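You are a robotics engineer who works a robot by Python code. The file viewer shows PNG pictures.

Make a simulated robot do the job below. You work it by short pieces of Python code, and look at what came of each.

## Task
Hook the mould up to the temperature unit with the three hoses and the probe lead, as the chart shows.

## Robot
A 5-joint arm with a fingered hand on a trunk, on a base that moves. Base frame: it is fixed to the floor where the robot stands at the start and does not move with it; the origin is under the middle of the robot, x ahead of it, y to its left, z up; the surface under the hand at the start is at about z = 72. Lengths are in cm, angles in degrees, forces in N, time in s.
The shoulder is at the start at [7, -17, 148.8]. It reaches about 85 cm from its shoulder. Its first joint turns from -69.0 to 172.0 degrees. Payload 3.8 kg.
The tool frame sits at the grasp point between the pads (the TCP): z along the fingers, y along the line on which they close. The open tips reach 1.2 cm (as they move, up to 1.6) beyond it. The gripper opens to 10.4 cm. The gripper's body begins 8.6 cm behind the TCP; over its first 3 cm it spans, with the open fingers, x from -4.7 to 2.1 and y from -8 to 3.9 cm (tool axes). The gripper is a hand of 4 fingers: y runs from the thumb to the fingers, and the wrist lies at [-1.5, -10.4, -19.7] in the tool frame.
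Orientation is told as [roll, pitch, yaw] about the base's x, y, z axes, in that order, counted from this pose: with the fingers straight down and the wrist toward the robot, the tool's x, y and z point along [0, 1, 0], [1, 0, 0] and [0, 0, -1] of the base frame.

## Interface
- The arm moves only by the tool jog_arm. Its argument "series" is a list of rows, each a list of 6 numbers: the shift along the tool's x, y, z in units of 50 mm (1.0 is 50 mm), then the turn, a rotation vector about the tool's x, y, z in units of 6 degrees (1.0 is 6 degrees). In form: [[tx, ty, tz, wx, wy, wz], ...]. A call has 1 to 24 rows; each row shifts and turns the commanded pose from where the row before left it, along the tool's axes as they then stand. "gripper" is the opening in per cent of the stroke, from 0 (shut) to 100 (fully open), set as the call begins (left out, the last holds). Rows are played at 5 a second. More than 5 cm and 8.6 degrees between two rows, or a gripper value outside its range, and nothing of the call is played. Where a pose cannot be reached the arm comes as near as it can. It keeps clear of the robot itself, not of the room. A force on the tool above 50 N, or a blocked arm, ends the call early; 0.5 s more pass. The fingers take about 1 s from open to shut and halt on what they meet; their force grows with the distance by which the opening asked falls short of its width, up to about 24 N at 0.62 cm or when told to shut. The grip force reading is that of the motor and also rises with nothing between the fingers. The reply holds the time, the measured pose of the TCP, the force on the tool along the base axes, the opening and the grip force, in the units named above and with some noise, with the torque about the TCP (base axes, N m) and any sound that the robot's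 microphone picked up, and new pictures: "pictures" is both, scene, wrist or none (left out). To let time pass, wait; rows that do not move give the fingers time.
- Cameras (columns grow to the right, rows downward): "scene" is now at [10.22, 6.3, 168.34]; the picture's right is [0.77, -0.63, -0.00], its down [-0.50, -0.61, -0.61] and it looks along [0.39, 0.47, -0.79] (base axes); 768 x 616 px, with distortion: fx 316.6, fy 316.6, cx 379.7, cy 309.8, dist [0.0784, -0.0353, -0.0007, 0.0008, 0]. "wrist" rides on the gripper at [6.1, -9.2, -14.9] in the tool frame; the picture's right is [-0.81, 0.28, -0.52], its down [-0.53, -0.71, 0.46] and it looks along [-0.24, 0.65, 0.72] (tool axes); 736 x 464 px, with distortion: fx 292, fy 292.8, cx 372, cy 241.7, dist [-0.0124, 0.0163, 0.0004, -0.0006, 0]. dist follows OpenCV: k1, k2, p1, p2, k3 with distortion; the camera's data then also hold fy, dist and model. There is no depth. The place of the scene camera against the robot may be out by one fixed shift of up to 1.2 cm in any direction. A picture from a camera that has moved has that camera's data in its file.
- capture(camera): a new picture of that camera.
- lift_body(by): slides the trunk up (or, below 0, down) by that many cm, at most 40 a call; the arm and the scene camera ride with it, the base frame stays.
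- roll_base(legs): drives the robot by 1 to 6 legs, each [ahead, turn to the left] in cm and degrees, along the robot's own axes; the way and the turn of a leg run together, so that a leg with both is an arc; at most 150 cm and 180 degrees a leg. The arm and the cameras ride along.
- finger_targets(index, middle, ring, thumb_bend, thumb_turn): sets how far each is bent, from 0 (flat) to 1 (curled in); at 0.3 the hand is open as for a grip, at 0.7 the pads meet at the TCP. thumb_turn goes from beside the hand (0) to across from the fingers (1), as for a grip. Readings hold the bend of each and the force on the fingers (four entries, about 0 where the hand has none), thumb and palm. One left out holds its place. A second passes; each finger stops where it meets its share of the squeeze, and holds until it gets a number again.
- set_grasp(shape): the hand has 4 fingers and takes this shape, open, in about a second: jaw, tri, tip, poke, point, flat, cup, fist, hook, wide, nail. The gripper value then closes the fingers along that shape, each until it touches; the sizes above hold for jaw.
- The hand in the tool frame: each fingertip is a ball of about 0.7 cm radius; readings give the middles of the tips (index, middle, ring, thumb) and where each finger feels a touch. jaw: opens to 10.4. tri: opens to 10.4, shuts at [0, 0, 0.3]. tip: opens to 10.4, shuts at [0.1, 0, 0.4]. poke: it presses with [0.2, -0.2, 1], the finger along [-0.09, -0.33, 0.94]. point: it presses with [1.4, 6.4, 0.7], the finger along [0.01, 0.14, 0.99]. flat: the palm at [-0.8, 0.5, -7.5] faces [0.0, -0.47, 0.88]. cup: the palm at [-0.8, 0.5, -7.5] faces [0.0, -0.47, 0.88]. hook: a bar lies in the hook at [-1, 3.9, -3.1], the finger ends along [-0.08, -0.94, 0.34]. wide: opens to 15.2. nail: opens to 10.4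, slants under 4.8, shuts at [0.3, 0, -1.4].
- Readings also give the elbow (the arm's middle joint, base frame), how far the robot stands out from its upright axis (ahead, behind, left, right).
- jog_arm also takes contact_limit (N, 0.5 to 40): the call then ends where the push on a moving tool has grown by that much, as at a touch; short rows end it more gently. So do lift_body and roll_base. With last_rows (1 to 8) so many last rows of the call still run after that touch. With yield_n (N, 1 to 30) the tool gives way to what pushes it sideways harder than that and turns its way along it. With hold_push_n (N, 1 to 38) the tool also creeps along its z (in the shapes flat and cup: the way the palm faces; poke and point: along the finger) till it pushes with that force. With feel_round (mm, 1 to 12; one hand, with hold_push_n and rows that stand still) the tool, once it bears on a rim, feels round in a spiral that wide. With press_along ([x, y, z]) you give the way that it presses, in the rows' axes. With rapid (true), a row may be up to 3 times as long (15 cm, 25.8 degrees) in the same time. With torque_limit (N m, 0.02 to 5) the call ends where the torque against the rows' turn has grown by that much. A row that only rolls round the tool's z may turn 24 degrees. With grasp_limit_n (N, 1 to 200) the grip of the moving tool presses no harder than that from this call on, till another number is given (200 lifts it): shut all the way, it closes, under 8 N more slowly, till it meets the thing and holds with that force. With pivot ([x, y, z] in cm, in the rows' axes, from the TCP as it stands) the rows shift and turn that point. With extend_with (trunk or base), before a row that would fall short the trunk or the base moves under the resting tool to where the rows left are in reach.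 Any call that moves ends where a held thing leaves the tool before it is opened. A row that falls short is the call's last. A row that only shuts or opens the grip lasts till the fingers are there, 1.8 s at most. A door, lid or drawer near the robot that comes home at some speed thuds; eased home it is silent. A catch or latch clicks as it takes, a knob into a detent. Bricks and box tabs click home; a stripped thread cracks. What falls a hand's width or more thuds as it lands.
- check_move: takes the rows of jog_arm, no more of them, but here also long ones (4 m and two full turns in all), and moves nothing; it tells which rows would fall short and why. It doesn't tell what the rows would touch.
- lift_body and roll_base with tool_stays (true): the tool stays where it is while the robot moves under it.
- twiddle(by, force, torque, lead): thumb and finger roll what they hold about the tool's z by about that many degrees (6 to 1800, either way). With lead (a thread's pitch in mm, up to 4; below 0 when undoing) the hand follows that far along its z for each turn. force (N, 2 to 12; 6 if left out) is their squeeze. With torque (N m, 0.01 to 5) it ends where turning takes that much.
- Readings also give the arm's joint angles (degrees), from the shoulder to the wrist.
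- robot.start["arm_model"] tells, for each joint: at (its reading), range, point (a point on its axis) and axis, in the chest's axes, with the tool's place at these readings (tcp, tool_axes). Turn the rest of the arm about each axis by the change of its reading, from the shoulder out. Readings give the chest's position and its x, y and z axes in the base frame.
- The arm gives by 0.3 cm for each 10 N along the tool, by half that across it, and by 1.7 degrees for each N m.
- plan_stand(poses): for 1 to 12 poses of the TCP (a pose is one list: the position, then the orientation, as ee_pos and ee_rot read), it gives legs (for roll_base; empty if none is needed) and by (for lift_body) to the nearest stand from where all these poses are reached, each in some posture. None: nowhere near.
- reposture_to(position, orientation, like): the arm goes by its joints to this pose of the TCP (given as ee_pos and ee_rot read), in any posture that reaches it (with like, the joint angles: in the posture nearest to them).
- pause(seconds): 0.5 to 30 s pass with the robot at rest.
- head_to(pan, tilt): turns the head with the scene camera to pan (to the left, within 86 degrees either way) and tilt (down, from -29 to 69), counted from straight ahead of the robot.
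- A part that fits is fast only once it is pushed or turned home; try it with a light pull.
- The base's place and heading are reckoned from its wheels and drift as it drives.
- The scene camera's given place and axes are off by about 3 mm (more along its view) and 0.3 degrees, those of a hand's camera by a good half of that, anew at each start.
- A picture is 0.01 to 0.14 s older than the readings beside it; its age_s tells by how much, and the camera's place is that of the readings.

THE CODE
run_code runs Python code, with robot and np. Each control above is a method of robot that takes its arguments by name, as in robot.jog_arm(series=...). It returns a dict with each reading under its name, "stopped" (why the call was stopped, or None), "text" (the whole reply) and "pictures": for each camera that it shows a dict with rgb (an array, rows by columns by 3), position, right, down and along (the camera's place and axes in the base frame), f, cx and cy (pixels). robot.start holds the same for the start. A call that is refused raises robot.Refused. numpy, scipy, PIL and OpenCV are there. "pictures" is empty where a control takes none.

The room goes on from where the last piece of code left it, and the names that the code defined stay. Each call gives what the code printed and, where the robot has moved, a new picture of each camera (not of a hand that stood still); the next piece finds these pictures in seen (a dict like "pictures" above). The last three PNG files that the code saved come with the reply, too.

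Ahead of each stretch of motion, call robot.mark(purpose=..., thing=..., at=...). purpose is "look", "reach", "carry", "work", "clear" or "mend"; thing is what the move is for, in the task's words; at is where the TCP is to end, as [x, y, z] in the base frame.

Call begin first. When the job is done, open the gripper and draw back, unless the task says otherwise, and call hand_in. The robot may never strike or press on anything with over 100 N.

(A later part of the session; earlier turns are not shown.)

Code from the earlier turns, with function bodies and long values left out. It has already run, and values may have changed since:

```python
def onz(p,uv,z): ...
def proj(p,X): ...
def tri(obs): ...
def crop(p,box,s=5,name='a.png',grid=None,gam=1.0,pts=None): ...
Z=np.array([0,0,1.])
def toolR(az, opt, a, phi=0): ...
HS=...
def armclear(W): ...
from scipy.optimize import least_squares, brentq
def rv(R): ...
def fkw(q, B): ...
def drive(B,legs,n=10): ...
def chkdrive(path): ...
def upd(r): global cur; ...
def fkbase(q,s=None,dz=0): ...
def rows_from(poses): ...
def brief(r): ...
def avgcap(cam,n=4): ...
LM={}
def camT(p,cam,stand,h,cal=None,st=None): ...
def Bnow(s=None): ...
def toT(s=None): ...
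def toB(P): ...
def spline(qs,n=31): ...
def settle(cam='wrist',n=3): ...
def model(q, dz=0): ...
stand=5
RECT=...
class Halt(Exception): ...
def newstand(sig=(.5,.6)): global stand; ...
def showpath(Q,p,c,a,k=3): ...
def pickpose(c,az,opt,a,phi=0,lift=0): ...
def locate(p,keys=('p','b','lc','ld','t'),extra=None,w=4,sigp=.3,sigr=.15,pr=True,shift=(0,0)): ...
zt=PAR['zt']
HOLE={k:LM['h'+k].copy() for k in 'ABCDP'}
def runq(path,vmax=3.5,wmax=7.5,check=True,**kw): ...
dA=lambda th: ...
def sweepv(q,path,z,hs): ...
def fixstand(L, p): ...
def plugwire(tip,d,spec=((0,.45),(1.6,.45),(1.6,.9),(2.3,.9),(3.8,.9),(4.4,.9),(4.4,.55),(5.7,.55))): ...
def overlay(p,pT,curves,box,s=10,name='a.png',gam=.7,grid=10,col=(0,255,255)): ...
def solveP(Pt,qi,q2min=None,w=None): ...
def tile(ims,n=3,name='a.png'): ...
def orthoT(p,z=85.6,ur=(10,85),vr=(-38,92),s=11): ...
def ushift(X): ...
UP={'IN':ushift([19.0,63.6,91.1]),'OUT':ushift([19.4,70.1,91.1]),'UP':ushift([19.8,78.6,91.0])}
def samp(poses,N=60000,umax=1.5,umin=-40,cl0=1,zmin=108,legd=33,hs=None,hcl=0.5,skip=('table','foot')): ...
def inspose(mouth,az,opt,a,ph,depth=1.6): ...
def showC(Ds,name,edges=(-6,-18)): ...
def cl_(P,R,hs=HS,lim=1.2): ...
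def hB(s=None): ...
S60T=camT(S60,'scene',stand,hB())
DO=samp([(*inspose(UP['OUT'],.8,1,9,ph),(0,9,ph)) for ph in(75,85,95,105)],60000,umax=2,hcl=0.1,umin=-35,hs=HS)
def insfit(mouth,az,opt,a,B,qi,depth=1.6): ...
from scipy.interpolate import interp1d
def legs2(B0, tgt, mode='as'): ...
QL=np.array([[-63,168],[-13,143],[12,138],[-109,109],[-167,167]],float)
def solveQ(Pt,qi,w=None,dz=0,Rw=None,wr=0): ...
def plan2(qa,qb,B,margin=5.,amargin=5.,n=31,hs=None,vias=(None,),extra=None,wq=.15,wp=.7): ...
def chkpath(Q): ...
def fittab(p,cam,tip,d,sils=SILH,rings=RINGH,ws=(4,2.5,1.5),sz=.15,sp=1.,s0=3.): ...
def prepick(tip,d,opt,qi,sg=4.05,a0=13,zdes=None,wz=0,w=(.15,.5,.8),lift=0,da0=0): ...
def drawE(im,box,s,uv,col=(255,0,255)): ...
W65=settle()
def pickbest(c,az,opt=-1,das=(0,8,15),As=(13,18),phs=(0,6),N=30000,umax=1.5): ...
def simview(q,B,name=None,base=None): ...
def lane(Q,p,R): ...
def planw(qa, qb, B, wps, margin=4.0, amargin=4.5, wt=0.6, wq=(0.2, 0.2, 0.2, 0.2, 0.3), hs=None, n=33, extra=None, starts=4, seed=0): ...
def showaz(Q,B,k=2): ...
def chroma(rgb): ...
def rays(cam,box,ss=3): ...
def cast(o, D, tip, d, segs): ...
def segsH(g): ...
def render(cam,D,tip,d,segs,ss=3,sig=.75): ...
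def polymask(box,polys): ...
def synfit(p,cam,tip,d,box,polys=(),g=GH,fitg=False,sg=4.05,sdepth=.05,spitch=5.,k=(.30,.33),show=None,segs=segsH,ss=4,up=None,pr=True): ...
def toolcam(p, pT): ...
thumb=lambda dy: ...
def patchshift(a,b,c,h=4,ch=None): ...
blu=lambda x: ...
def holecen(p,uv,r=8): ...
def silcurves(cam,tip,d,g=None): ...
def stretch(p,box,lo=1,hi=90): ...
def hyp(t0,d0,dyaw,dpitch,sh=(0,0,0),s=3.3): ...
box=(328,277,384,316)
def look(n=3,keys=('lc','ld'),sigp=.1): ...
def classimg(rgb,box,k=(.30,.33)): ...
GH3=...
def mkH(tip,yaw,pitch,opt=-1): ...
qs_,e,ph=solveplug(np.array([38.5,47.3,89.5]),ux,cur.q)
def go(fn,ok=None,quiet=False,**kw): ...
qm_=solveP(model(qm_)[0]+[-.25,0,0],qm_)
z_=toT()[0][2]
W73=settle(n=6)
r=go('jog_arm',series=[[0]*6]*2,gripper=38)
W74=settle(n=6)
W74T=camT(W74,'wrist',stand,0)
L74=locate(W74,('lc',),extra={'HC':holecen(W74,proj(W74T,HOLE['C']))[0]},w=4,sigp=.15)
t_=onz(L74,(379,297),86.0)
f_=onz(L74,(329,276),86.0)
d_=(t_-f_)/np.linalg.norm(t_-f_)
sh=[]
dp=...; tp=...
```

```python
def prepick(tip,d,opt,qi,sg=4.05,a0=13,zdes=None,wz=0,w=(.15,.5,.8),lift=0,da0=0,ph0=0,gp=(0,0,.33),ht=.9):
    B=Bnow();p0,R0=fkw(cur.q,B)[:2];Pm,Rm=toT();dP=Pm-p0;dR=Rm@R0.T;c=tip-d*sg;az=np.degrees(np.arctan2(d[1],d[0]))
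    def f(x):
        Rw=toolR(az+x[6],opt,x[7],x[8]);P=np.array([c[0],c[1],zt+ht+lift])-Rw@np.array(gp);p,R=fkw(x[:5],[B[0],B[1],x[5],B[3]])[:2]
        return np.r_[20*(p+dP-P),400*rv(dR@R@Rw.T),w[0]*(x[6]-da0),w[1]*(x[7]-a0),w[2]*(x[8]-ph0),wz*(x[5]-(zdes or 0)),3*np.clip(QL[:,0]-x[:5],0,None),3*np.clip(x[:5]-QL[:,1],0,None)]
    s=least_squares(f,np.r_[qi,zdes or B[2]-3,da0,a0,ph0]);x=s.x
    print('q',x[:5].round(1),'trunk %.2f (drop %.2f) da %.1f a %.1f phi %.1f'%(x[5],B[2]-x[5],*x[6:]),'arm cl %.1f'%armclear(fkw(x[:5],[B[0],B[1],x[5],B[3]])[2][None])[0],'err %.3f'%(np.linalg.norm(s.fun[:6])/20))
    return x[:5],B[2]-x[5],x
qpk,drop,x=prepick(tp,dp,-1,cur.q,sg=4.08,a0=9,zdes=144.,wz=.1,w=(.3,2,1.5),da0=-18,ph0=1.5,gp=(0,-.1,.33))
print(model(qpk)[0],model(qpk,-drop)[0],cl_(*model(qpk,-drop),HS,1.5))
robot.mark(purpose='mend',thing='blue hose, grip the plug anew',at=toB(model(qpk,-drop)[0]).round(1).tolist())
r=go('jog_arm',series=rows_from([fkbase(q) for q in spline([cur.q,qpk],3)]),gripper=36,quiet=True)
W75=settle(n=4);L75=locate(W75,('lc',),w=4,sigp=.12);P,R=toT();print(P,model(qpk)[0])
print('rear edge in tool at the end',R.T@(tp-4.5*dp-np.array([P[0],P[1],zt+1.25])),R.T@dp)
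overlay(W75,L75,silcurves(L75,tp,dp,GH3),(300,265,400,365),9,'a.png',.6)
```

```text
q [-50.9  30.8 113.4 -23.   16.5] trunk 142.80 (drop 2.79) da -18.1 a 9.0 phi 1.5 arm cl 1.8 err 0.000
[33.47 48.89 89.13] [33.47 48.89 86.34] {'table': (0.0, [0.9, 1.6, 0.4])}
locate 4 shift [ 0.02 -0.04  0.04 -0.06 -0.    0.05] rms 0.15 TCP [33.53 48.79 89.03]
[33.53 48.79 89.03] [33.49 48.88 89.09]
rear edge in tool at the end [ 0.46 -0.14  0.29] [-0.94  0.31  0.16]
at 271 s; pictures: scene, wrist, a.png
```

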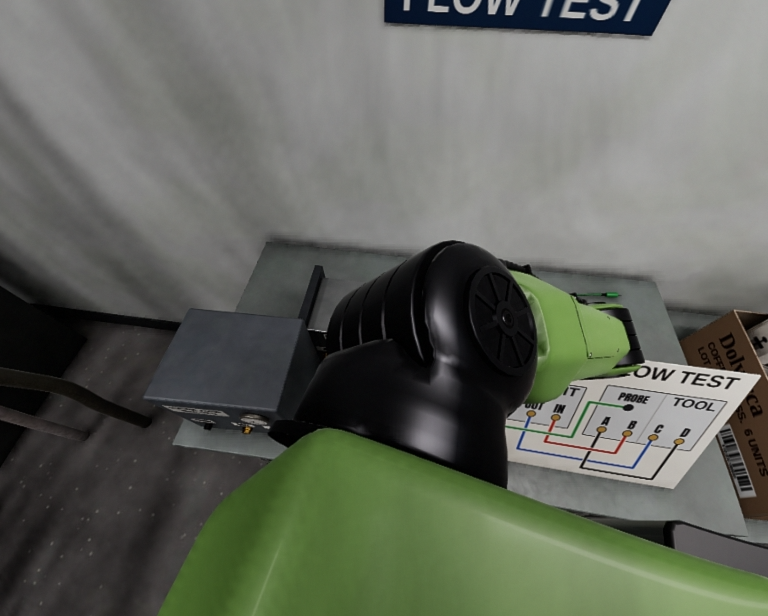

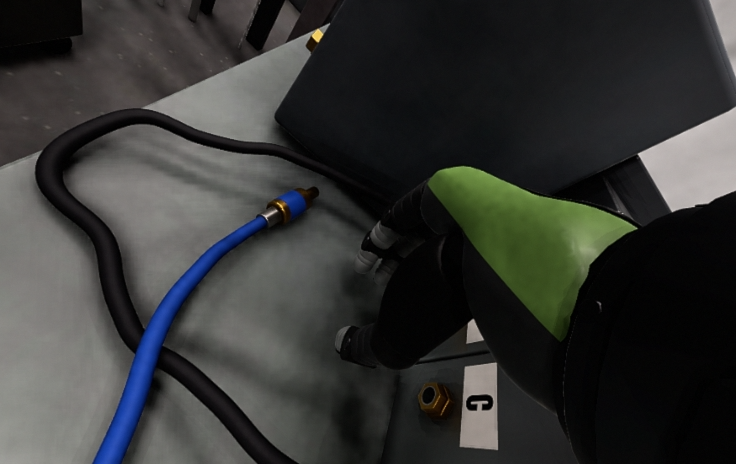

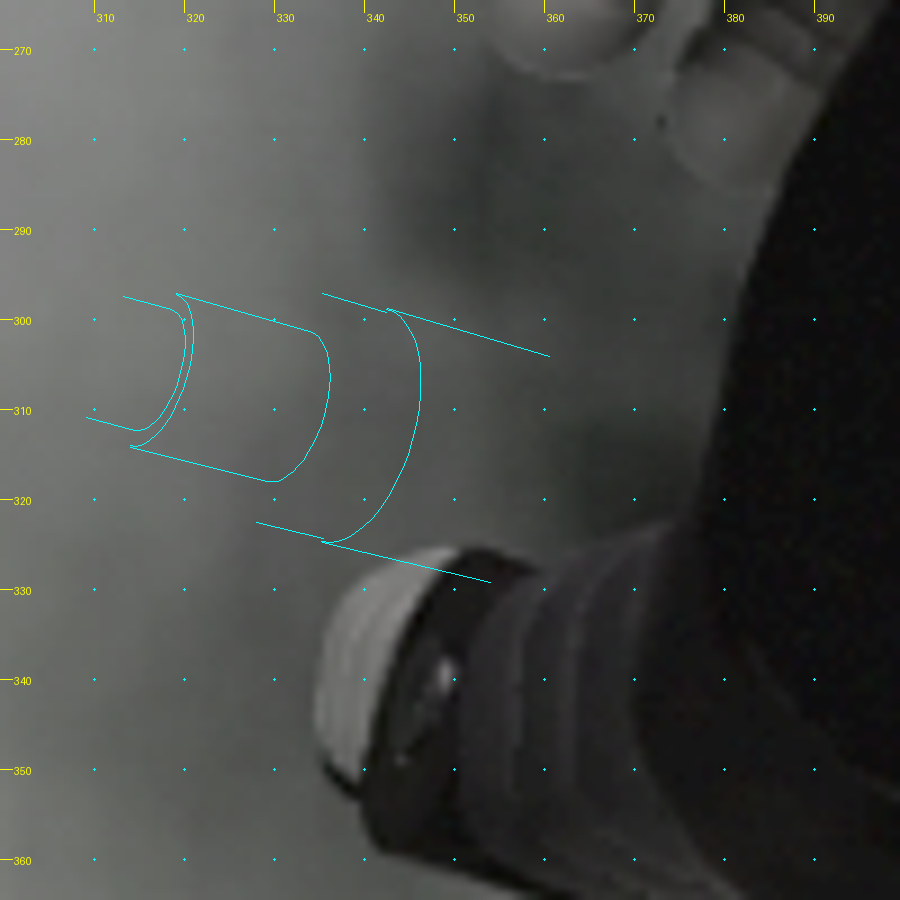

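```python
W76=settle(n=6);L76=locate(W76,('lc',),w=4,sigp=.12);fixstand(L76,W76)
crop(W76,(250,170,340,240),11,'a.png',10,.6)
t_=onz(L76,(316.5,191),86.0);f_=onz(L76,(264.5,219.5),86.0);d_=(t_-f_)/np.linalg.norm(t_-f_);print(t_,f_,np.linalg.norm(t_-f_),np.degrees(np.arctan2(d_[1],d_[0])))
orthoT(L76,85.6,(12,45),(30,65),24).save('b.png')
```

```text
locate 4 shift [ 0.02 -0.04  0.04 -0.06 -0.01  0.04] rms 0.14 TCP [33.53 48.79 89.03]
stand moved [ 0.02 -0.05  0.03]
[27.77 56.51 86.  ] [26.08 51.22 86.  ] 5.552477371882461 72.27365510842057
at 271 s; pictures: a.png, b.png
```

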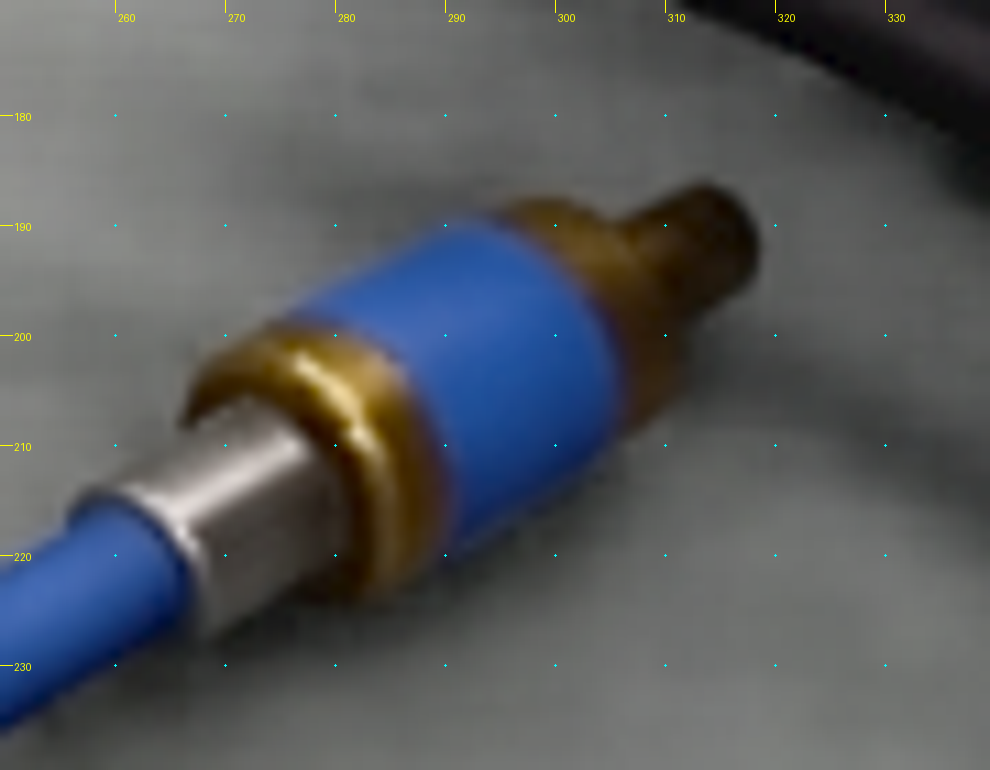

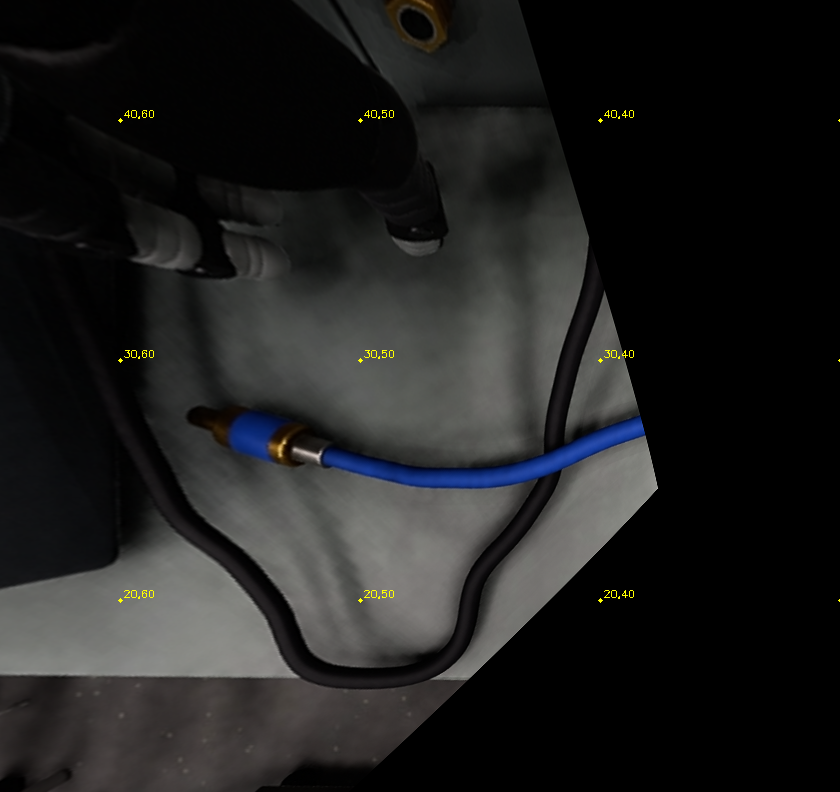

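```python
tp,dp,_=synfit(W76,L76,t_,d_,(254,182,324,232),[[(254,182),(254,232),(262,232),(254,214)]],g=GH3,sdepth=.003,spitch=.02,up=Z);azp=np.degrees(np.arctan2(dp[1],dp[0]));print(azp)
ca=np.array([(345,186),(310,164),(280,151),(250,148),(215,141),(185,129),(160,118),(130,117),(95,125),(62,142),(46,172),(60,200),(90,225),(108,255),(113,290),(125,325),(150,350),(185,372),(220,410),(255,445),(285,462)],float)
cb=np.array([(388,334),(372,341),(362,355),(357,368),(349,380),(348,390),(353,399),(362,402),(375,397),(395,394),(408,391),(416,386)],float)
fb=interp1d(np.arange(len(cb)),cb,axis=0);BH=[]
for uv in ca:
    r_=[]
    for t in np.linspace(0,len(cb)-1,221):
        X,e=tri([(L76,uv),(S60T,fb(t))]);r_.append((np.abs(np.array(e)).sum()+5*max(0,abs(X[2]-87.5)-2.5),X))
    e,X=min(r_,key=lambda x:x[0]);print(uv,X.round(1),round(e,1));BH.append(X)
cgp=tp-4.1*dp
for da in(0,8,15):
  for a in(5,8,11): print(da,a,cl_(*pickpose(cgp,azp+da,1,a,0),HS,2.5))
```

```text
x [-0.1  -0.01  0.   -0.79  0.  ] +- [0.   0.   0.   0.13 0.01] g  cost 738 tip [27.67 56.43 86.  ] d [0.29 0.96 0.  ]
73.06804880080725
[345. 186.] [29.1 57.  88. ] 0.1
[310. 164.] [26.  55.2 88.8] 0.9
[280. 151.] [24.1 54.3 88.7] 0.4
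[250. 148.] [22.7 53.3 88.1] 0.0
[215. 141.] [21.1 52.4 87.6] 0.4
[185. 129.] [19.7 51.6 87.7] 0.2
[160. 118.] [18.7 51.  87.8] 0.5
[130. 117.] [17.8 50.3 87.2] 0.6
[ 95. 125.] [17.1 49.2 86.5] 0.6
[ 62. 142.] [17.  47.7 86.1] 0.2
[ 46. 172.] [17.8 46.1 86.1] 0.8
[ 60. 200.] [19.2 45.2 86.5] 0.3
[ 90. 225.] [20.5 45.1 86.3] 0.2
[108. 255.] [21.9 44.3 86.3] 0.8
[113. 290.] [23.2 43.  87.2] 1.0
[125. 325.] [24.5 42.  87.7] 0.1
[150. 350.] [25.8 41.7 87.5] 0.1
[185. 372.] [27.5 41.6 87. ] 0.5
[220. 410.] [29.2 41.1 87.3] 15.4
[255. 445.] [29.9 40.7 88.2] 60.2
[285. 462.] [29.6 40.1 90.3] 98.3
0 5 {'unit': (0.4, [6.1, -9.2, -14.9]), 'table': (0.1, [-0.9, 1.6, 0.4]), 'gauge': (0.6, [6.1, -9.2, -14.9])}
0 8 {'unit': (0.7, [6.1, -9.2, -14.9]), 'table': (0.1, [-0.9, 1.6, 0.4]), 'gauge': (1.4, [6.1, -9.2, -14.9])}
0 11 {'unit': (1.1, [6.1, -9.2, -14.9]), 'table': (0.1, [-0.9, 1.6, 0.4]), 'gauge': (2.3, [6.1, -9.2, -14.9])}
8 5 {'unit': (1.4, [6.1, -9.2, -14.9]), 'table': (0.1, [-0.9, 1.6, 0.4]), 'gauge': (2.0, [6.1, -9.2, -14.9])}
8 8 {'unit': (1.8, [6.1, -9.2, -14.9]), 'table': (0.1, [-0.9, 1.6, 0.4])}
8 11 {'unit': (2.3, [6.1, -9.2, -14.9]), 'table': (0.1, [-0.9, 1.6, 0.4])}
15 5 {'unit': (2.4, [6.1, -9.2, -14.9]), 'table': (0.1, [-0.9, 1.6, 0.4])}
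15 8 {'table': (0.1, [-0.9, 1.6, 0.4])}
15 11 {'table': (0.1, [-0.9, 1.6, 0.4])}
at 271 s; pictures: none, as the robot has not moved
```

```python
DPk=samp([(*pickpose(cgp,azp+da,1,a,-1),(da,a,-1)) for da in(7,12) for a in(7,10)],80000,umax=2,hs=HS,umin=-32)
DCA=samp([(*inspose(HOLE['C'],0,1,8,ph),(0,8,ph)) for ph in(8,12,16,20)],80000,umax=2,hcl=-.3,umin=-32,hs=HS)
DBA=samp([(*inspose(HOLE['B'],0,1,8,ph),(0,8,ph)) for ph in(18,22,26)],80000,umax=2,hcl=-.3,umin=-32,hs=HS)
showC([('pick A',DPk,2,(110,149)),('C A (phi)',DCA,13,(5,25)),('B A (phi)',DBA,13,(15,30)),('OUT A (phi)',DO,13,(75,105))],'a.png',edges=(-11,-19))
```

```text
at 271 s; pictures: a.png
```

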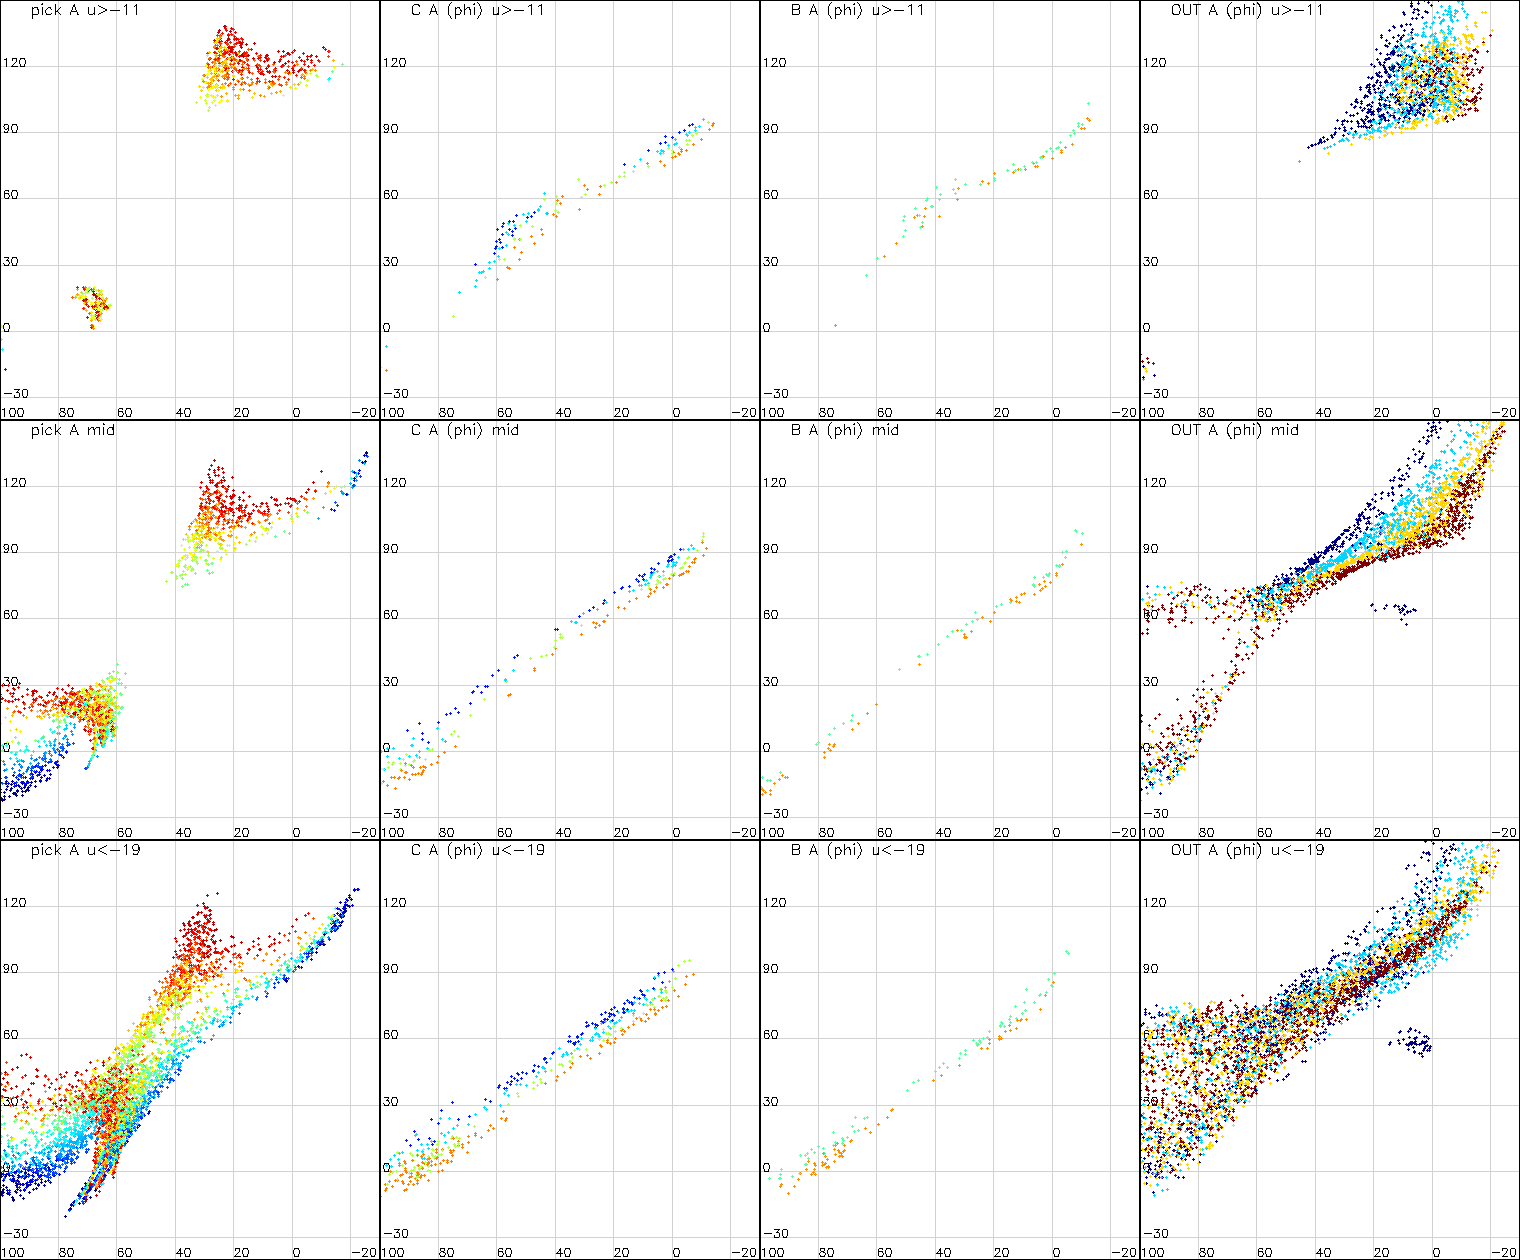

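```python
def pickfit2(c,az,opt,uv,qi,h0,z0,a0=8,da0=0,ph0=0,w=(.3,1,1),zdes=140,wz=.1,gp=(0,0,.33)):
    def f(x):
        Rw=toolR(az+x[6],opt,x[7],x[8]);P=np.array([c[0],c[1],zt+.9])-Rw@np.array(gp);p,R=fkw(x[:5],[uv[0],uv[1],x[5],x[9]])[:2]
        return np.r_[20*(p-P),400*rv(R@Rw.T),w[0]*(x[6]-da0),w[1]*(x[7]-a0),w[2]*(x[8]-ph0),wz*(x[5]-zdes),3*np.clip(QL[:,0]+3-x[:5],0,None),3*np.clip(x[:5]-QL[:,1]+3,0,None)]
    s=least_squares(f,np.r_[qi,z0,da0,a0,ph0,h0]);x=s.x
    return x,armclear(fkw(x[:5],[uv[0],uv[1],x[5],x[9]])[2][None])[0],np.linalg.norm(s.fun[:6])/20
HA_=mkH((4.15,-.3,.9),-4,8,1)
def insfit2(mouth,az,uv,qi,h0,z0,ph0,held,depth=1.,wz=.05,zdes=None):
    def f(x):
        B=[uv[0],uv[1],x[5],x[6]];p,R=fkw(x[:5],B)[:2];d=dA(az);z=R[:,2]-d*(R[:,2]@d);phi=np.degrees(np.arctan2(z@np.cross(Z,d),-z[2]))
        return np.r_[20*(p+R@held['tip']-mouth-d*depth),400*(R@held['d']-d),phi-ph0,wz*(x[5]-(zdes or z0)),3*np.clip(QL[:,0]+3-x[:5],0,None),3*np.clip(x[:5]-QL[:,1]+3,0,None),3*max(0,x[5]-147)]
    s=least_squares(f,np.r_[qi,z0,h0]);x=s.x;B=[uv[0],uv[1],x[5],x[6]];p,R,W,_=fkw(x[:5],B)
    return x,ph0+s.fun[6],armclear(W[None])[0],np.linalg.norm(s.fun[:6])/20,cl_(p,R,HS,1.0)
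for uv in((-11,2),(-11,8),(-12,14),(-15,8),(-15,16)):
    x,cl,e=pickfit2(cgp,azp,1,uv,[-1,34,86,-104,134],108,138,da0=10,ph0=-1);print(uv,'pick',x.round(0),'cl %.1f e %.2f'%(cl,e))
    for z0 in(128,144):
        x,ph,cl,e,o=insfit2(HOLE['C'],0,uv,[15,20,70,-100,155],75,z0,16,HA_);print('      C',x.round(0),'phi %.0f cl %.1f e %.2f'%(ph,cl,e),o)
```

```text
(-11, 2) pick [ -4.  37.  83. -90. 119. 140.  10.   8.  -1. 111.] cl 6.4 e 0.00
      C [  38.   16.   49. -106.  162.  139.   77.] phi 16 cl 4.7 e 0.00 {'plugD': (0.6, [1.0, 3.2, -2.3])}
      C [ 41.  16.  34. -93. 163. 144.  78.] phi 16 cl 4.7 e 0.00 {'plugD': (0.6, [1.0, 3.2, -2.3])}
(-11, 8) pick [-13.  37.  94. -92. 123. 140.  10.   8.  -1. 109.] cl 5.8 e 0.00
      C [  29.   14.   59. -106.  161.  142.   73.] phi 16 cl 4.7 e 0.00 {'plugD': (0.5, [1.0, 3.2, -2.3])}
      C [  29.   14.   55. -102.  162.  144.   73.] phi 16 cl 4.7 e 0.00 {'plugD': (0.6, [1.0, 3.2, -2.3])}
(-12, 14) pick [-23.  38. 102. -92. 127. 140.  10.   8.  -1. 106.] cl 5.5 e 0.00
      C [  22.   14.   67. -106.  159.  144.   69.] phi 16 cl 4.7 e 0.00 {'plugD': (0.5, [1.0, 3.2, -2.3])}
      C [  22.   14.   67. -106.  159.  144.   69.] phi 16 cl 4.7 e 0.00 {'plugD': (0.6, [1.0, 3.2, -2.3])}
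(-15, 8) pick [-10.  38.  89. -88. 118. 140.  10.   8.  -1. 105.] cl 6.4 e 0.00
      C [  34.   17.   54. -106.  157.  140.   71.] phi 16 cl 4.7 e 0.00 {'plugD': (0.5, [1.0, 3.2, -2.3])}
      C [ 35.  17.  43. -96. 158. 144.  73.] phi 16 cl 4.7 e 0.00 {'plugD': (0.6, [1.0, 3.2, -2.3])}
(-15, 16) pick [-23.  39. 101. -89. 124. 140.  10.   8.  -1. 102.] cl 6.4 e 0.00
      C [  24.   16.   66. -106.  155.  143.   66.] phi 16 cl 4.7 e 0.00 {'plugD': (0.5, [1.0, 3.2, -2.3])}
      C [  24.   16.   63. -104.  155.  144.   66.] phi 16 cl 4.7 e 0.00 {'plugD': (0.6, [1.0, 3.2, -2.3])}
at 271 s; pictures: none, as the robot has not moved
```

```python
def pickfit3(c,az,opt,uvh,qi,z0,a0=8,da0=0,ph0=0,w=(.3,1,1),zdes=130,wz=.02,gp=(0,0,.33)):
    def f(x):
        Rw=toolR(az+x[6],opt,x[7],x[8]);P=np.array([c[0],c[1],zt+.9])-Rw@np.array(gp);p,R=fkw(x[:5],[uvh[0],uvh[1],x[5],uvh[2]])[:2]
        return np.r_[20*(p-P),400*rv(R@Rw.T),w[0]*(x[6]-da0),w[1]*(x[7]-a0),w[2]*(x[8]-ph0),wz*(x[5]-zdes),3*np.clip(QL[:,0]+2-x[:5],0,None),3*np.clip(x[:5]-QL[:,1]+2,0,None),3*max(0,x[5]-146)]
    s=least_squares(f,np.r_[qi,z0,da0,a0,ph0]);x=s.x
    return x,armclear(fkw(x[:5],[uvh[0],uvh[1],x[5],uvh[2]])[2][None])[0],np.linalg.norm(s.fun[:6])/20
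for uv in((-20,24),(-20,30),(-23,20),(-23,26),(-23,32),(-26,18),(-26,24),(-26,30)):
    x,ph,cl,e,o=insfit2(HOLE['C'],0,uv,[15,20,70,-100,150],62,138,16,HA_,wz=.3);print(uv,'C',x.round(0),'phi %.0f cl %.1f e %.2f'%(ph,cl,e))
    y,cl,e=pickfit3(cgp,azp,1,(*uv,x[6]),[-3,31,124,-100,81],125,da0=10,ph0=-1);print('       pick',y.round(0),'cl %.1f e %.2f'%(cl,e))
```

```text
(-20, 24) C [  22.   18.   69. -106.  147.  142.   58.] phi 16 cl 4.7 e 0.00
       pick [  13.   16.  128. -107.   45.  117.   35.   11.    1.] cl -2.0 e 0.03
(-20, 30) C [  18.   18.   75. -106.  143.  142.   54.] phi 16 cl 4.7 e 0.00
       pick [   8.   17.  133. -107.   45.  118.   32.   11.    1.] cl -0.4 e 0.03
(-23, 20) C [  31.   20.   60. -106.  146.  139.   61.] phi 16 cl 4.7 e 0.00
       pick [  20.   18.  120. -107.   47.  116.   33.   11.    1.] cl -1.7 e 0.03
(-23, 26) C [  26.   19.   67. -106.  143.  140.   56.] phi 16 cl 4.7 e 0.00
       pick [  15.   18.  125. -107.   46.  117.   31.   10.    1.] cl -0.3 e 0.03
(-23, 32) C [  21.   19.   72. -106.  139.  141.   51.] phi 16 cl 4.7 e 0.00
       pick [  10.   18.  130. -107.   47.  118.   27.   10.    0.] cl 1.3 e 0.02
(-26, 18) C [  38.   22.   48. -101.  144.  138.   63.] phi 16 cl 4.7 e 0.00
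       pick [  25.   21.  113. -107.   50.  114.   29.   10.    1.] cl -0.9 e 0.03
(-26, 24) C [  32.   21.   59. -105.  141.  138.   57.] phi 16 cl 4.7 e 0.00
       pick [  20.   20.  119. -107.   48.  116.   28.   10.    0.] cl 0.4 e 0.02
(-26, 30) C [  28.   21.   66. -106.  138.  139.   52.] phi 16 cl 4.7 e 0.00
       pick [  15.   20.  124. -107.   48.  117.   25.   10.    0.] cl 1.9 e 0.02
at 271 s; pictures: none, as the robot has not moved
```

```python
for uv in((-21,30),(-22,34),(-24,28),(-24,34)):
    x,ph,cl,e,o=insfit2(HOLE['C'],0,uv,[15,20,70,-100,150],62,143,16,HA_,wz=1);print(uv,'C',x.round(0),'phi %.0f cl %.1f e %.2f'%(ph,cl,e))
    for dh in(10,15,20):
        y,cl,e=pickfit3(cgp,azp,1,(*uv,x[6]+dh),[-3,31,124,-100,81],125,da0=10,ph0=-1);print('       pick',dh,y.round(0),'cl %.1f e %.2f'%(cl,e))
    x,ph,cl,e,o=insfit2(UP['OUT'],.8,uv,[-10,20,100,-50,-130],85,135,85,HA_,wz=.05);print('    OUT',x.round(0),'phi %.0f cl %.1f e %.2f'%(ph,cl,e),o)
```

```text
(-21, 30) C [  19.   18.   71. -104.  143.  143.   54.] phi 16 cl 4.7 e 0.00
       pick 10 [  -2.   31.  133. -107.   72.  121.   19.    9.    0.] cl 0.4 e 0.01
       pick 15 [  -9.   37.  131. -107.   85.  123.   14.    8.   -0.] cl 3.8 e 0.01
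       pick 20 [ -17.   41.  128. -103.   98.  127.   10.    8.   -1.] cl 5.4 e 0.00
    OUT [ -38.   47.  115.  -31. -124.  135.   91.] phi 85 cl 6.2 e 0.00 {}
(-22, 34) C [  18.   19.   73. -103.  139.  143.   50.] phi 16 cl 4.7 e 0.00
       pick 10 [  -4.   32.  134. -107.   73.  121.   16.    9.   -0.] cl 1.4 e 0.01
       pick 15 [ -11.   38.  133. -107.   87.  123.   10.    8.   -1.] cl 4.5 e 0.00
       pick 20 [-21.  42. 127. -97.  99. 129.  10.   8.  -1.] cl 6.4 e 0.00
    OUT [ -41.   48.  116.  -28. -127.  135.   87.] phi 85 cl 6.2 e 0.00 {}
(-24, 28) C [  25.   20.   61. -100.  142.  143.   55.] phi 16 cl 4.7 e 0.00
       pick 10 [   2.   32.  126. -107.   74.  121.   16.    9.   -0.] cl 1.5 e 0.01
       pick 15 [  -5.   37.  123. -105.   87.  124.   10.    8.   -1.] cl 5.4 e 0.00
       pick 20 [-15.  40. 117. -94.  98. 131.  10.   8.  -1.] cl 6.4 e 0.00
    OUT [ -38.   53.  110.  -26. -117.  135.   93.] phi 85 cl 6.2 e 0.00 {}
(-24, 34) C [  21.   20.   67. -101.  138.  143.   50.] phi 16 cl 4.7 e 0.00
       pick 10 [  -2.   33.  131. -107.   75.  121.   12.    8.   -1.] cl 2.4 e 0.00
       pick 15 [ -12.   38.  126. -100.   88.  126.   10.    8.   -1.] cl 6.4 e 0.00
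       pick 20 [-21.  42. 121. -90.  98. 131.  10.   8.  -1.] cl 6.4 e 0.00
    OUT [ -41.   51.  114.  -25. -124.  135.   87.] phi 85 cl 6.2 e 0.00 {}
at 271 s; pictures: none, as the robot has not moved
```

```python
print('cabinet',[onz(S60T,x,0).round(0) for x in((135,560),(75,600))])
uvN=(-23,31);xC,ph,cl,e,o=insfit2(HOLE['C'],0,uvN,[15,20,70,-100,150],62,143,16,HA_,wz=1);hC=xC[6];hP=hC+17
yP,cl,e=pickfit3(cgp,azp,1,(*uvN,hP),[-3,31,124,-100,81],125,da0=10,ph0=-1);print(xC.round(0),yP.round(0),cl)
B=Bnow();B0=B[[0,1,3]]
def mkl(x): return [[x[0],x[1]],[x[2],0],[x[3],hP-B0[2]-x[1]]]
s=least_squares(lambda x:np.r_[10*(drive(B0,mkl(x),30)[-1,:2]-uvN),x[0]+7,x[3]+7],[-7,-80,-10,-7]);Lg=np.round(mkl(s.x),2).tolist();pth=drive(B0,Lg);print(Lg,chkdrive(pth),pth[-1])
Bh=B.copy();Bh[2]=148.5
for qt in([0,45,128,-85,85],[0,42,130,-80,80],[5,40,130,-90,80],[-5,50,130,-85,85]):
    print(qt,fkw(qt,Bh)[0].round(0),[x.min().round(1) for x in sweepv(qt,pth,148.5,HS)])
```

```text
cabinet [array([-51.,  91.,   0.]), array([-69.,  91.,   0.])]
[  22.   19.   67. -102.  141.  143.   53.] [ -12.   39.  126. -101.   92.  126.   10.    8.   -1.] 6.389615179304204
[[-7.0, -92.62], [-13.42, 0.0], [-7.0, 82.61]] max u of body 16.8, nearest leg 54.8, min u -23.0 [-23.01  30.99  69.5 ]
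[0, 45, 128, -85, 85] [ 48.  77. 122.] [7.7, 4.8]
[0, 42, 130, -80, 80] [ 45.  78. 123.] [8.4, 3.6]
[5, 40, 130, -90, 80] [ 46.  78. 124.] [9.5, 3.2]
[-5, 50, 130, -85, 85] [ 49.  74. 121.] [6.8, 6.8]
at 271 s; pictures: none, as the robot has not moved
```

```python
s=least_squares(lambda x:np.r_[10*(drive(B0,mkl(x),30)[-1,:2]-uvN),x[0]+13,x[3]+9],[-7,-80,-10,-7]);Lg=np.round(mkl(s.x),2).tolist();pth=drive(B0,Lg,20);print(Lg,chkdrive(pth),pth[-1])
qt=np.array([-8,50,130,-88,85.]);print([x.min().round(1) for x in sweepv(qt,pth,148.5,HS)])
Q,p,c,a=planw(cur.q,qt,Bh,[(32.5,49,100),(34,53,112),(42,63,119)],margin=4,amargin=5,hs=HS,wt=.25,starts=3);showpath(Q,p,c,a,3)
```

```text
[[-13.0, -110.15], [-7.46, 0.0], [-9.0, 100.14]] max u of body 16.3, nearest leg 54.8, min u -23.0 [-23.01  31.    69.5 ]
[4.3, 6.8]
    [-51.  31. 113. -22.  16.] [33.5 48.8 91.9] hand 4.2 arm 5.0
    [-57.  42. 122. -28.  23.] [33.9 47.4 95.8] hand 4.2 arm 7.1
    [-61.  53. 129. -28.  31.] [32.1 49.  99.9] hand 5.9 arm 10.9
    [-63.  64. 135. -28.  38.] [ 30.3  50.7 103.2] hand 4.1 arm 14.8
    [-63.  75. 138. -38.  45.] [ 32.7  50.8 104.2] hand 3.8 arm 18.2
    [-61.  82. 138. -57.  52.] [ 40.   50.9 105.4] hand 2.7 arm 18.4
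    [-55.  82. 138. -75.  59.] [ 46.7  52.6 108.7] hand 4.2 arm 17.9
    [-44.  76. 138. -82.  65.] [ 48.5  56.5 111.6] hand 7.0 arm 18.1
    [-32.  69. 138. -80.  71.] [ 47.   62.7 114.4] hand 7.7 arm 19.0
    [-22.  62. 137. -79.  77.] [ 46.1  67.9 117.5] hand 9.4 arm 16.4
    [-14.  55. 134. -83.  82.] [ 47.5  70.7 118.8] hand 11.1 arm 13.4
    [ -8.  50. 130. -88.  85.] [ 48.9  71.7 118.5] hand 11.6 arm 12.1
at 271 s; pictures: none, as the robot has not moved
```

```python
s=least_squares(lambda x:np.r_[10*(drive(B0,mkl(x),30)[-1,:2]-uvN),x[0]+3,x[3]+3],[-7,-80,-10,-7]);Lg=np.round(mkl(s.x),2).tolist();pth=drive(B0,Lg,20);print(Lg,chkdrive(pth),pth[:,2].min())
qt=np.array([-5,48,131,-82,80.]);print(fkw(qt,Bh)[0],[x.min().round(1) for x in sweepv(qt,pth,148.5,HS)])
Q,p,c,a=plan2(cur.q,qt,Bh,margin=4,amargin=5,hs=HS,wq=.3,wp=.5,vias=(None,[-35,25,135,-50,40],[-45,40,135,-30,40],[-30,20,135,-80,30]));showpath(Q,p,c,a,3)
```

```text
[[-3.0, -79.41], [-19.52, 0.0], [-3.0, 69.4]] max u of body 17.3, nearest leg 54.8, min u -23.0 0.10366163275755857
[ 46.88  74.99 121.04] [6.8, 5.9]
    [-51.  31. 113. -22.  16.] [33.5 48.8 91.9] hand 4.2 arm 5.0
    [-58.  37. 118.  -3.  28.] [28.4 51.1 98.3] hand 4.9 arm 5.6
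    [-62.  42. 124.  10.  38.] [ 23.4  52.2 105.1] hand 4.0 arm 7.0
    [-63.  46. 129.  13.  46.] [ 20.3  53.8 110.3] hand 3.8 arm 9.3
    [-59.  48. 134.   7.  52.] [ 19.6  56.8 112.9] hand 4.6 arm 11.2
    [-52.  49. 137.  -7.  57.] [ 21.6  61.  113.6] hand 4.0 arm 12.2
    [-42.  49. 138. -23.  61.] [ 25.9  65.6 113.8] hand 4.2 arm 10.6
    [-32.  48. 137. -39.  66.] [ 31.4  69.7 114.4] hand 4.9 arm 8.9
    [-23.  48. 135. -54.  70.] [ 37.2  72.7 115.9] hand 6.4 arm 8.6
    [-14.  48. 133. -68.  75.] [ 42.4  74.4 118.2] hand 8.8 arm 9.8
    [ -5.  48. 131. -82.  80.] [ 46.9  75.  121. ] hand 12.8 arm 12.1
at 271 s; pictures: none, as the robot has not moved
```

```python
qt=np.array([-54,52,136,0,55.]);sw=[x.min().round(1) for x in sweepv(qt,pth,148.5,HS)];print(fkw(qt,Bh)[0],sw)
Q,p,c,a=plan2(cur.q,qt,Bh,margin=4,amargin=5,hs=HS,wq=.3,wp=.5,vias=(None,[-60,42,124,8,38]));showpath(Q,p,c,a,5);t=chkpath(Q);print(t)
assert min(sw)>3.5 and c.min()>3 and 'every row' in t
Pg=pickpose(cgp,azp+10,1,8,-1)[0]
robot.mark(purpose='mend',thing='blue hose, grip the plug anew',at=toB(Pg).round(1).tolist())
r=go('lift_body',by=148.5-Bnow()[2],quiet=True)
r=runq(Q,4,8,gripper=28)
r=go('head_to',pan=-35,tilt=48,quiet=True)
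r=go('roll_base',legs=[Lg[0],[-6,0]],quiet=True);newstand();print(Bnow())
S77=avgcap('scene',4);S77T=camT(S77,'scene',stand,hB());orthoT(S77T,85.7,s=11).save('a.png')
```

```text
[ 20.75  59.58 113.77] [4.2, 7.2]
    [-51.  31. 113. -22.  16.] [33.5 48.8 91.9] hand 4.2 arm 5.0
    [-56.  35. 117. -12.  24.] [30.6 50.1 95.5] hand 5.5 arm 5.3
    [-59.  38. 119.  -2.  32.] [28.1 51.  98.8] hand 5.0 arm 5.7
    [-61.  42. 121.   9.  39.] [ 25.2  51.8 103. ] hand 4.4 arm 6.2
    [-63.  47. 125.  16.  46.] [ 21.7  52.7 108.2] hand 4.0 arm 8.0
    [-61.  50. 131.  13.  51.] [ 19.9  55.2 112.1] hand 4.2 arm 10.7
    [-54.  52. 136.   0.  55.] [ 20.7  59.6 113.8] hand 4.2 arm 12.8
every row is in reach
rows 10
stopped None; time_s 274.5; ee_pos [6.31, 61.99, 114.01]; ee_rot [28.9, -30.2, 106.0]; force [-0.4, 0.9, -0.2]; torque [-0.03, 0.01, 0.02]
finger_gap 3.02; gripper_force 0.0; finger forces [0.1, 0.1, 0.0, 0.1, 0.0, 0.0]
fingertips [[0.88, 2.22, 0.39], [-0.88, 2.24, 0.38], [-2.54, -0.74, -5.6], [0.07, -2.2, 0.23]]
joint angles [-53.8, 52.2, 0.0, 136.4, 0.0, -0.6, 55.2]; chest position [-6.86, 32.79, 148.55]; 
  >> joints allow a turn about the tool's z of: [20.0, 0.0]
q err [ 0.2  0.2  0.4 -0.6  0.2]
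[ -7.21  32.59 148.52  -0.37]
at 281 s; pictures: scene, wrist, a.png
```

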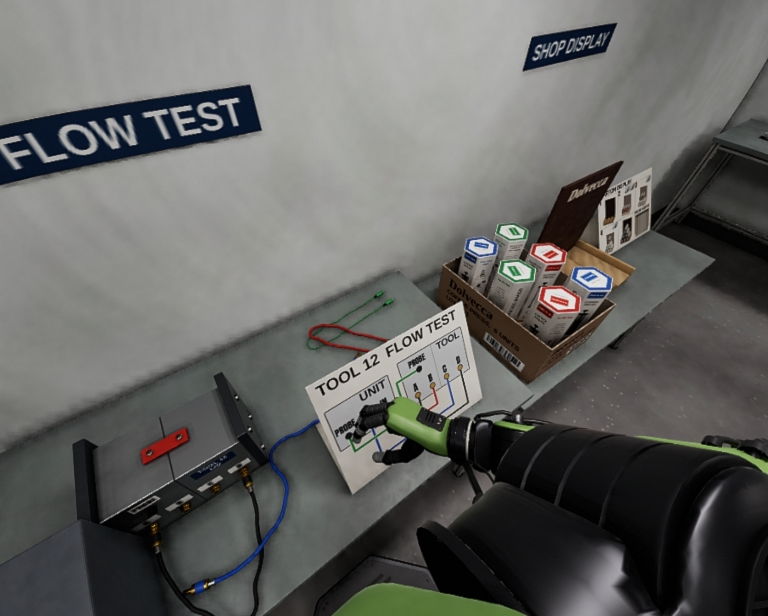

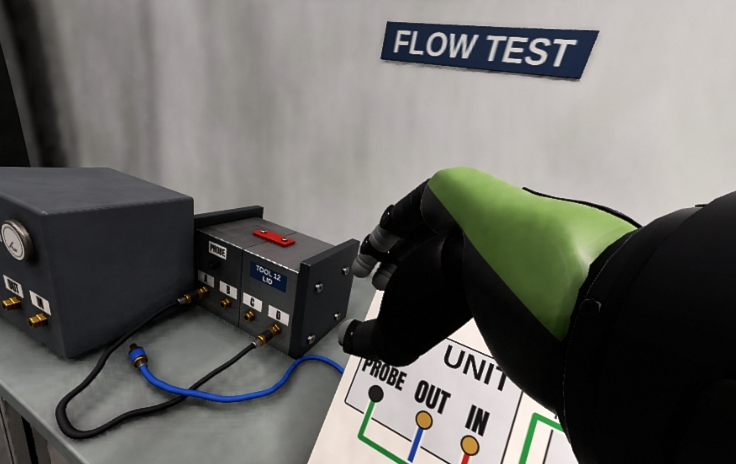

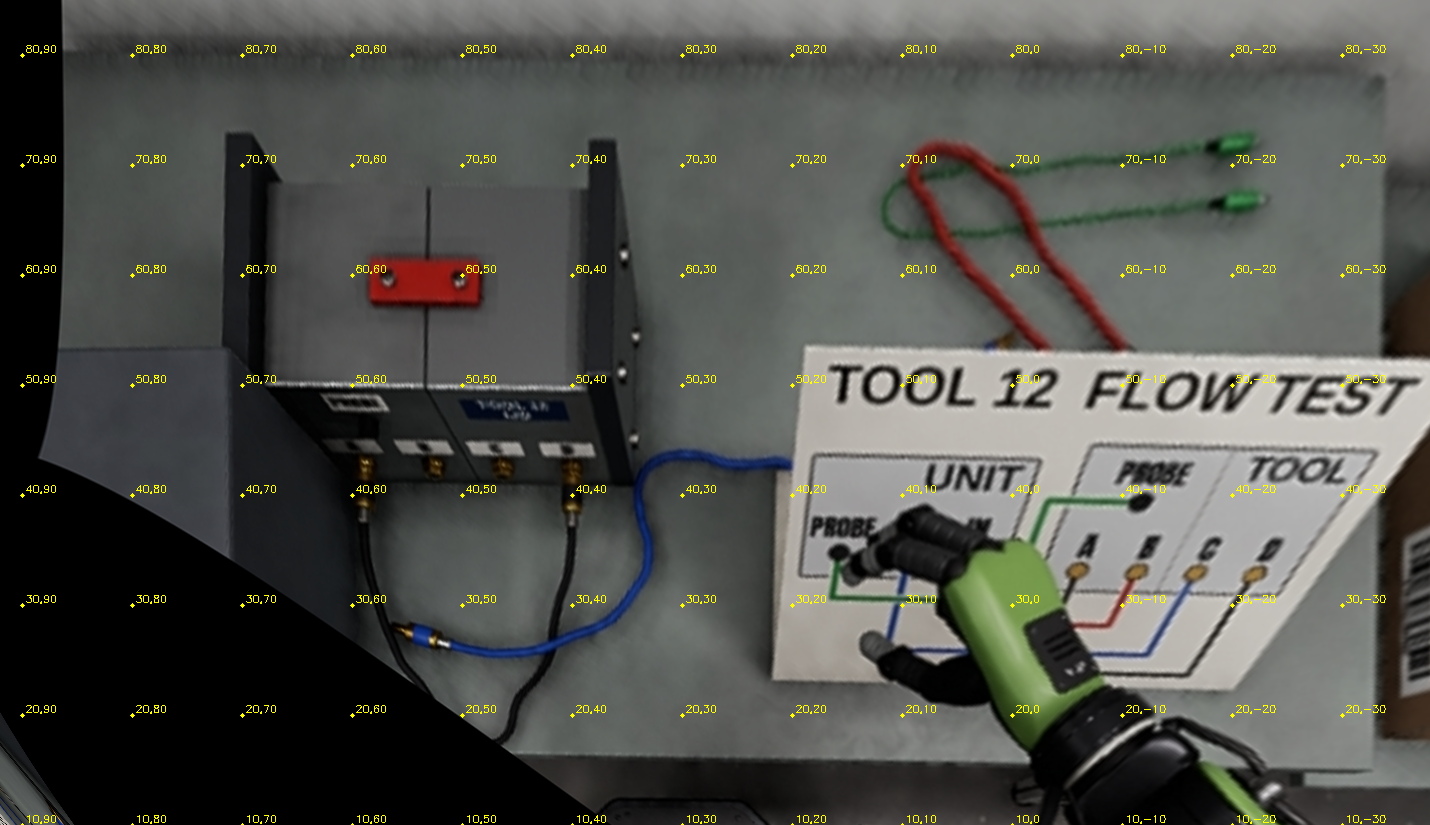

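```python
W77=settle(n=4);W77T=camT(W77,'wrist',stand,0)
B0=Bnow()[[0,1,3]]
s=least_squares(lambda x:drive(B0,[[x[0],0],[x[1],hP-B0[2]]],30)[-1,:2]-uvN,[-13,-3]);Lg2=np.round([[s.x[0],0],[s.x[1],hP-B0[2]]],2).tolist();pth=drive(B0,Lg2);print(Lg2,[x.min().round(1) for x in sweepv(cur.q,pth,148.5,HS)])
r=go('roll_base',legs=Lg2,quiet=True);newstand();print(Bnow())
S78=avgcap('scene',4);S78T=camT(S78,'scene',stand,hB());W78=settle(n=4);W78T=camT(W78,'wrist',stand,0)
cvs=[np.array([LM[n] for n in list(nm)+[nm[0]]]) for k_,(nm,sg) in RECT.items()]+plugwire(tp,dp)
overlay(S78,S78T,cvs,(300,200,560,440),5,'a.png',grid=20)
```

```text
[[-13.36, 0.0], [-3.14, 69.88]] [12.8, 24.1]
[-22.9   31.12 148.54  68.83]
at 285 s; pictures: scene, wrist, a.png
```

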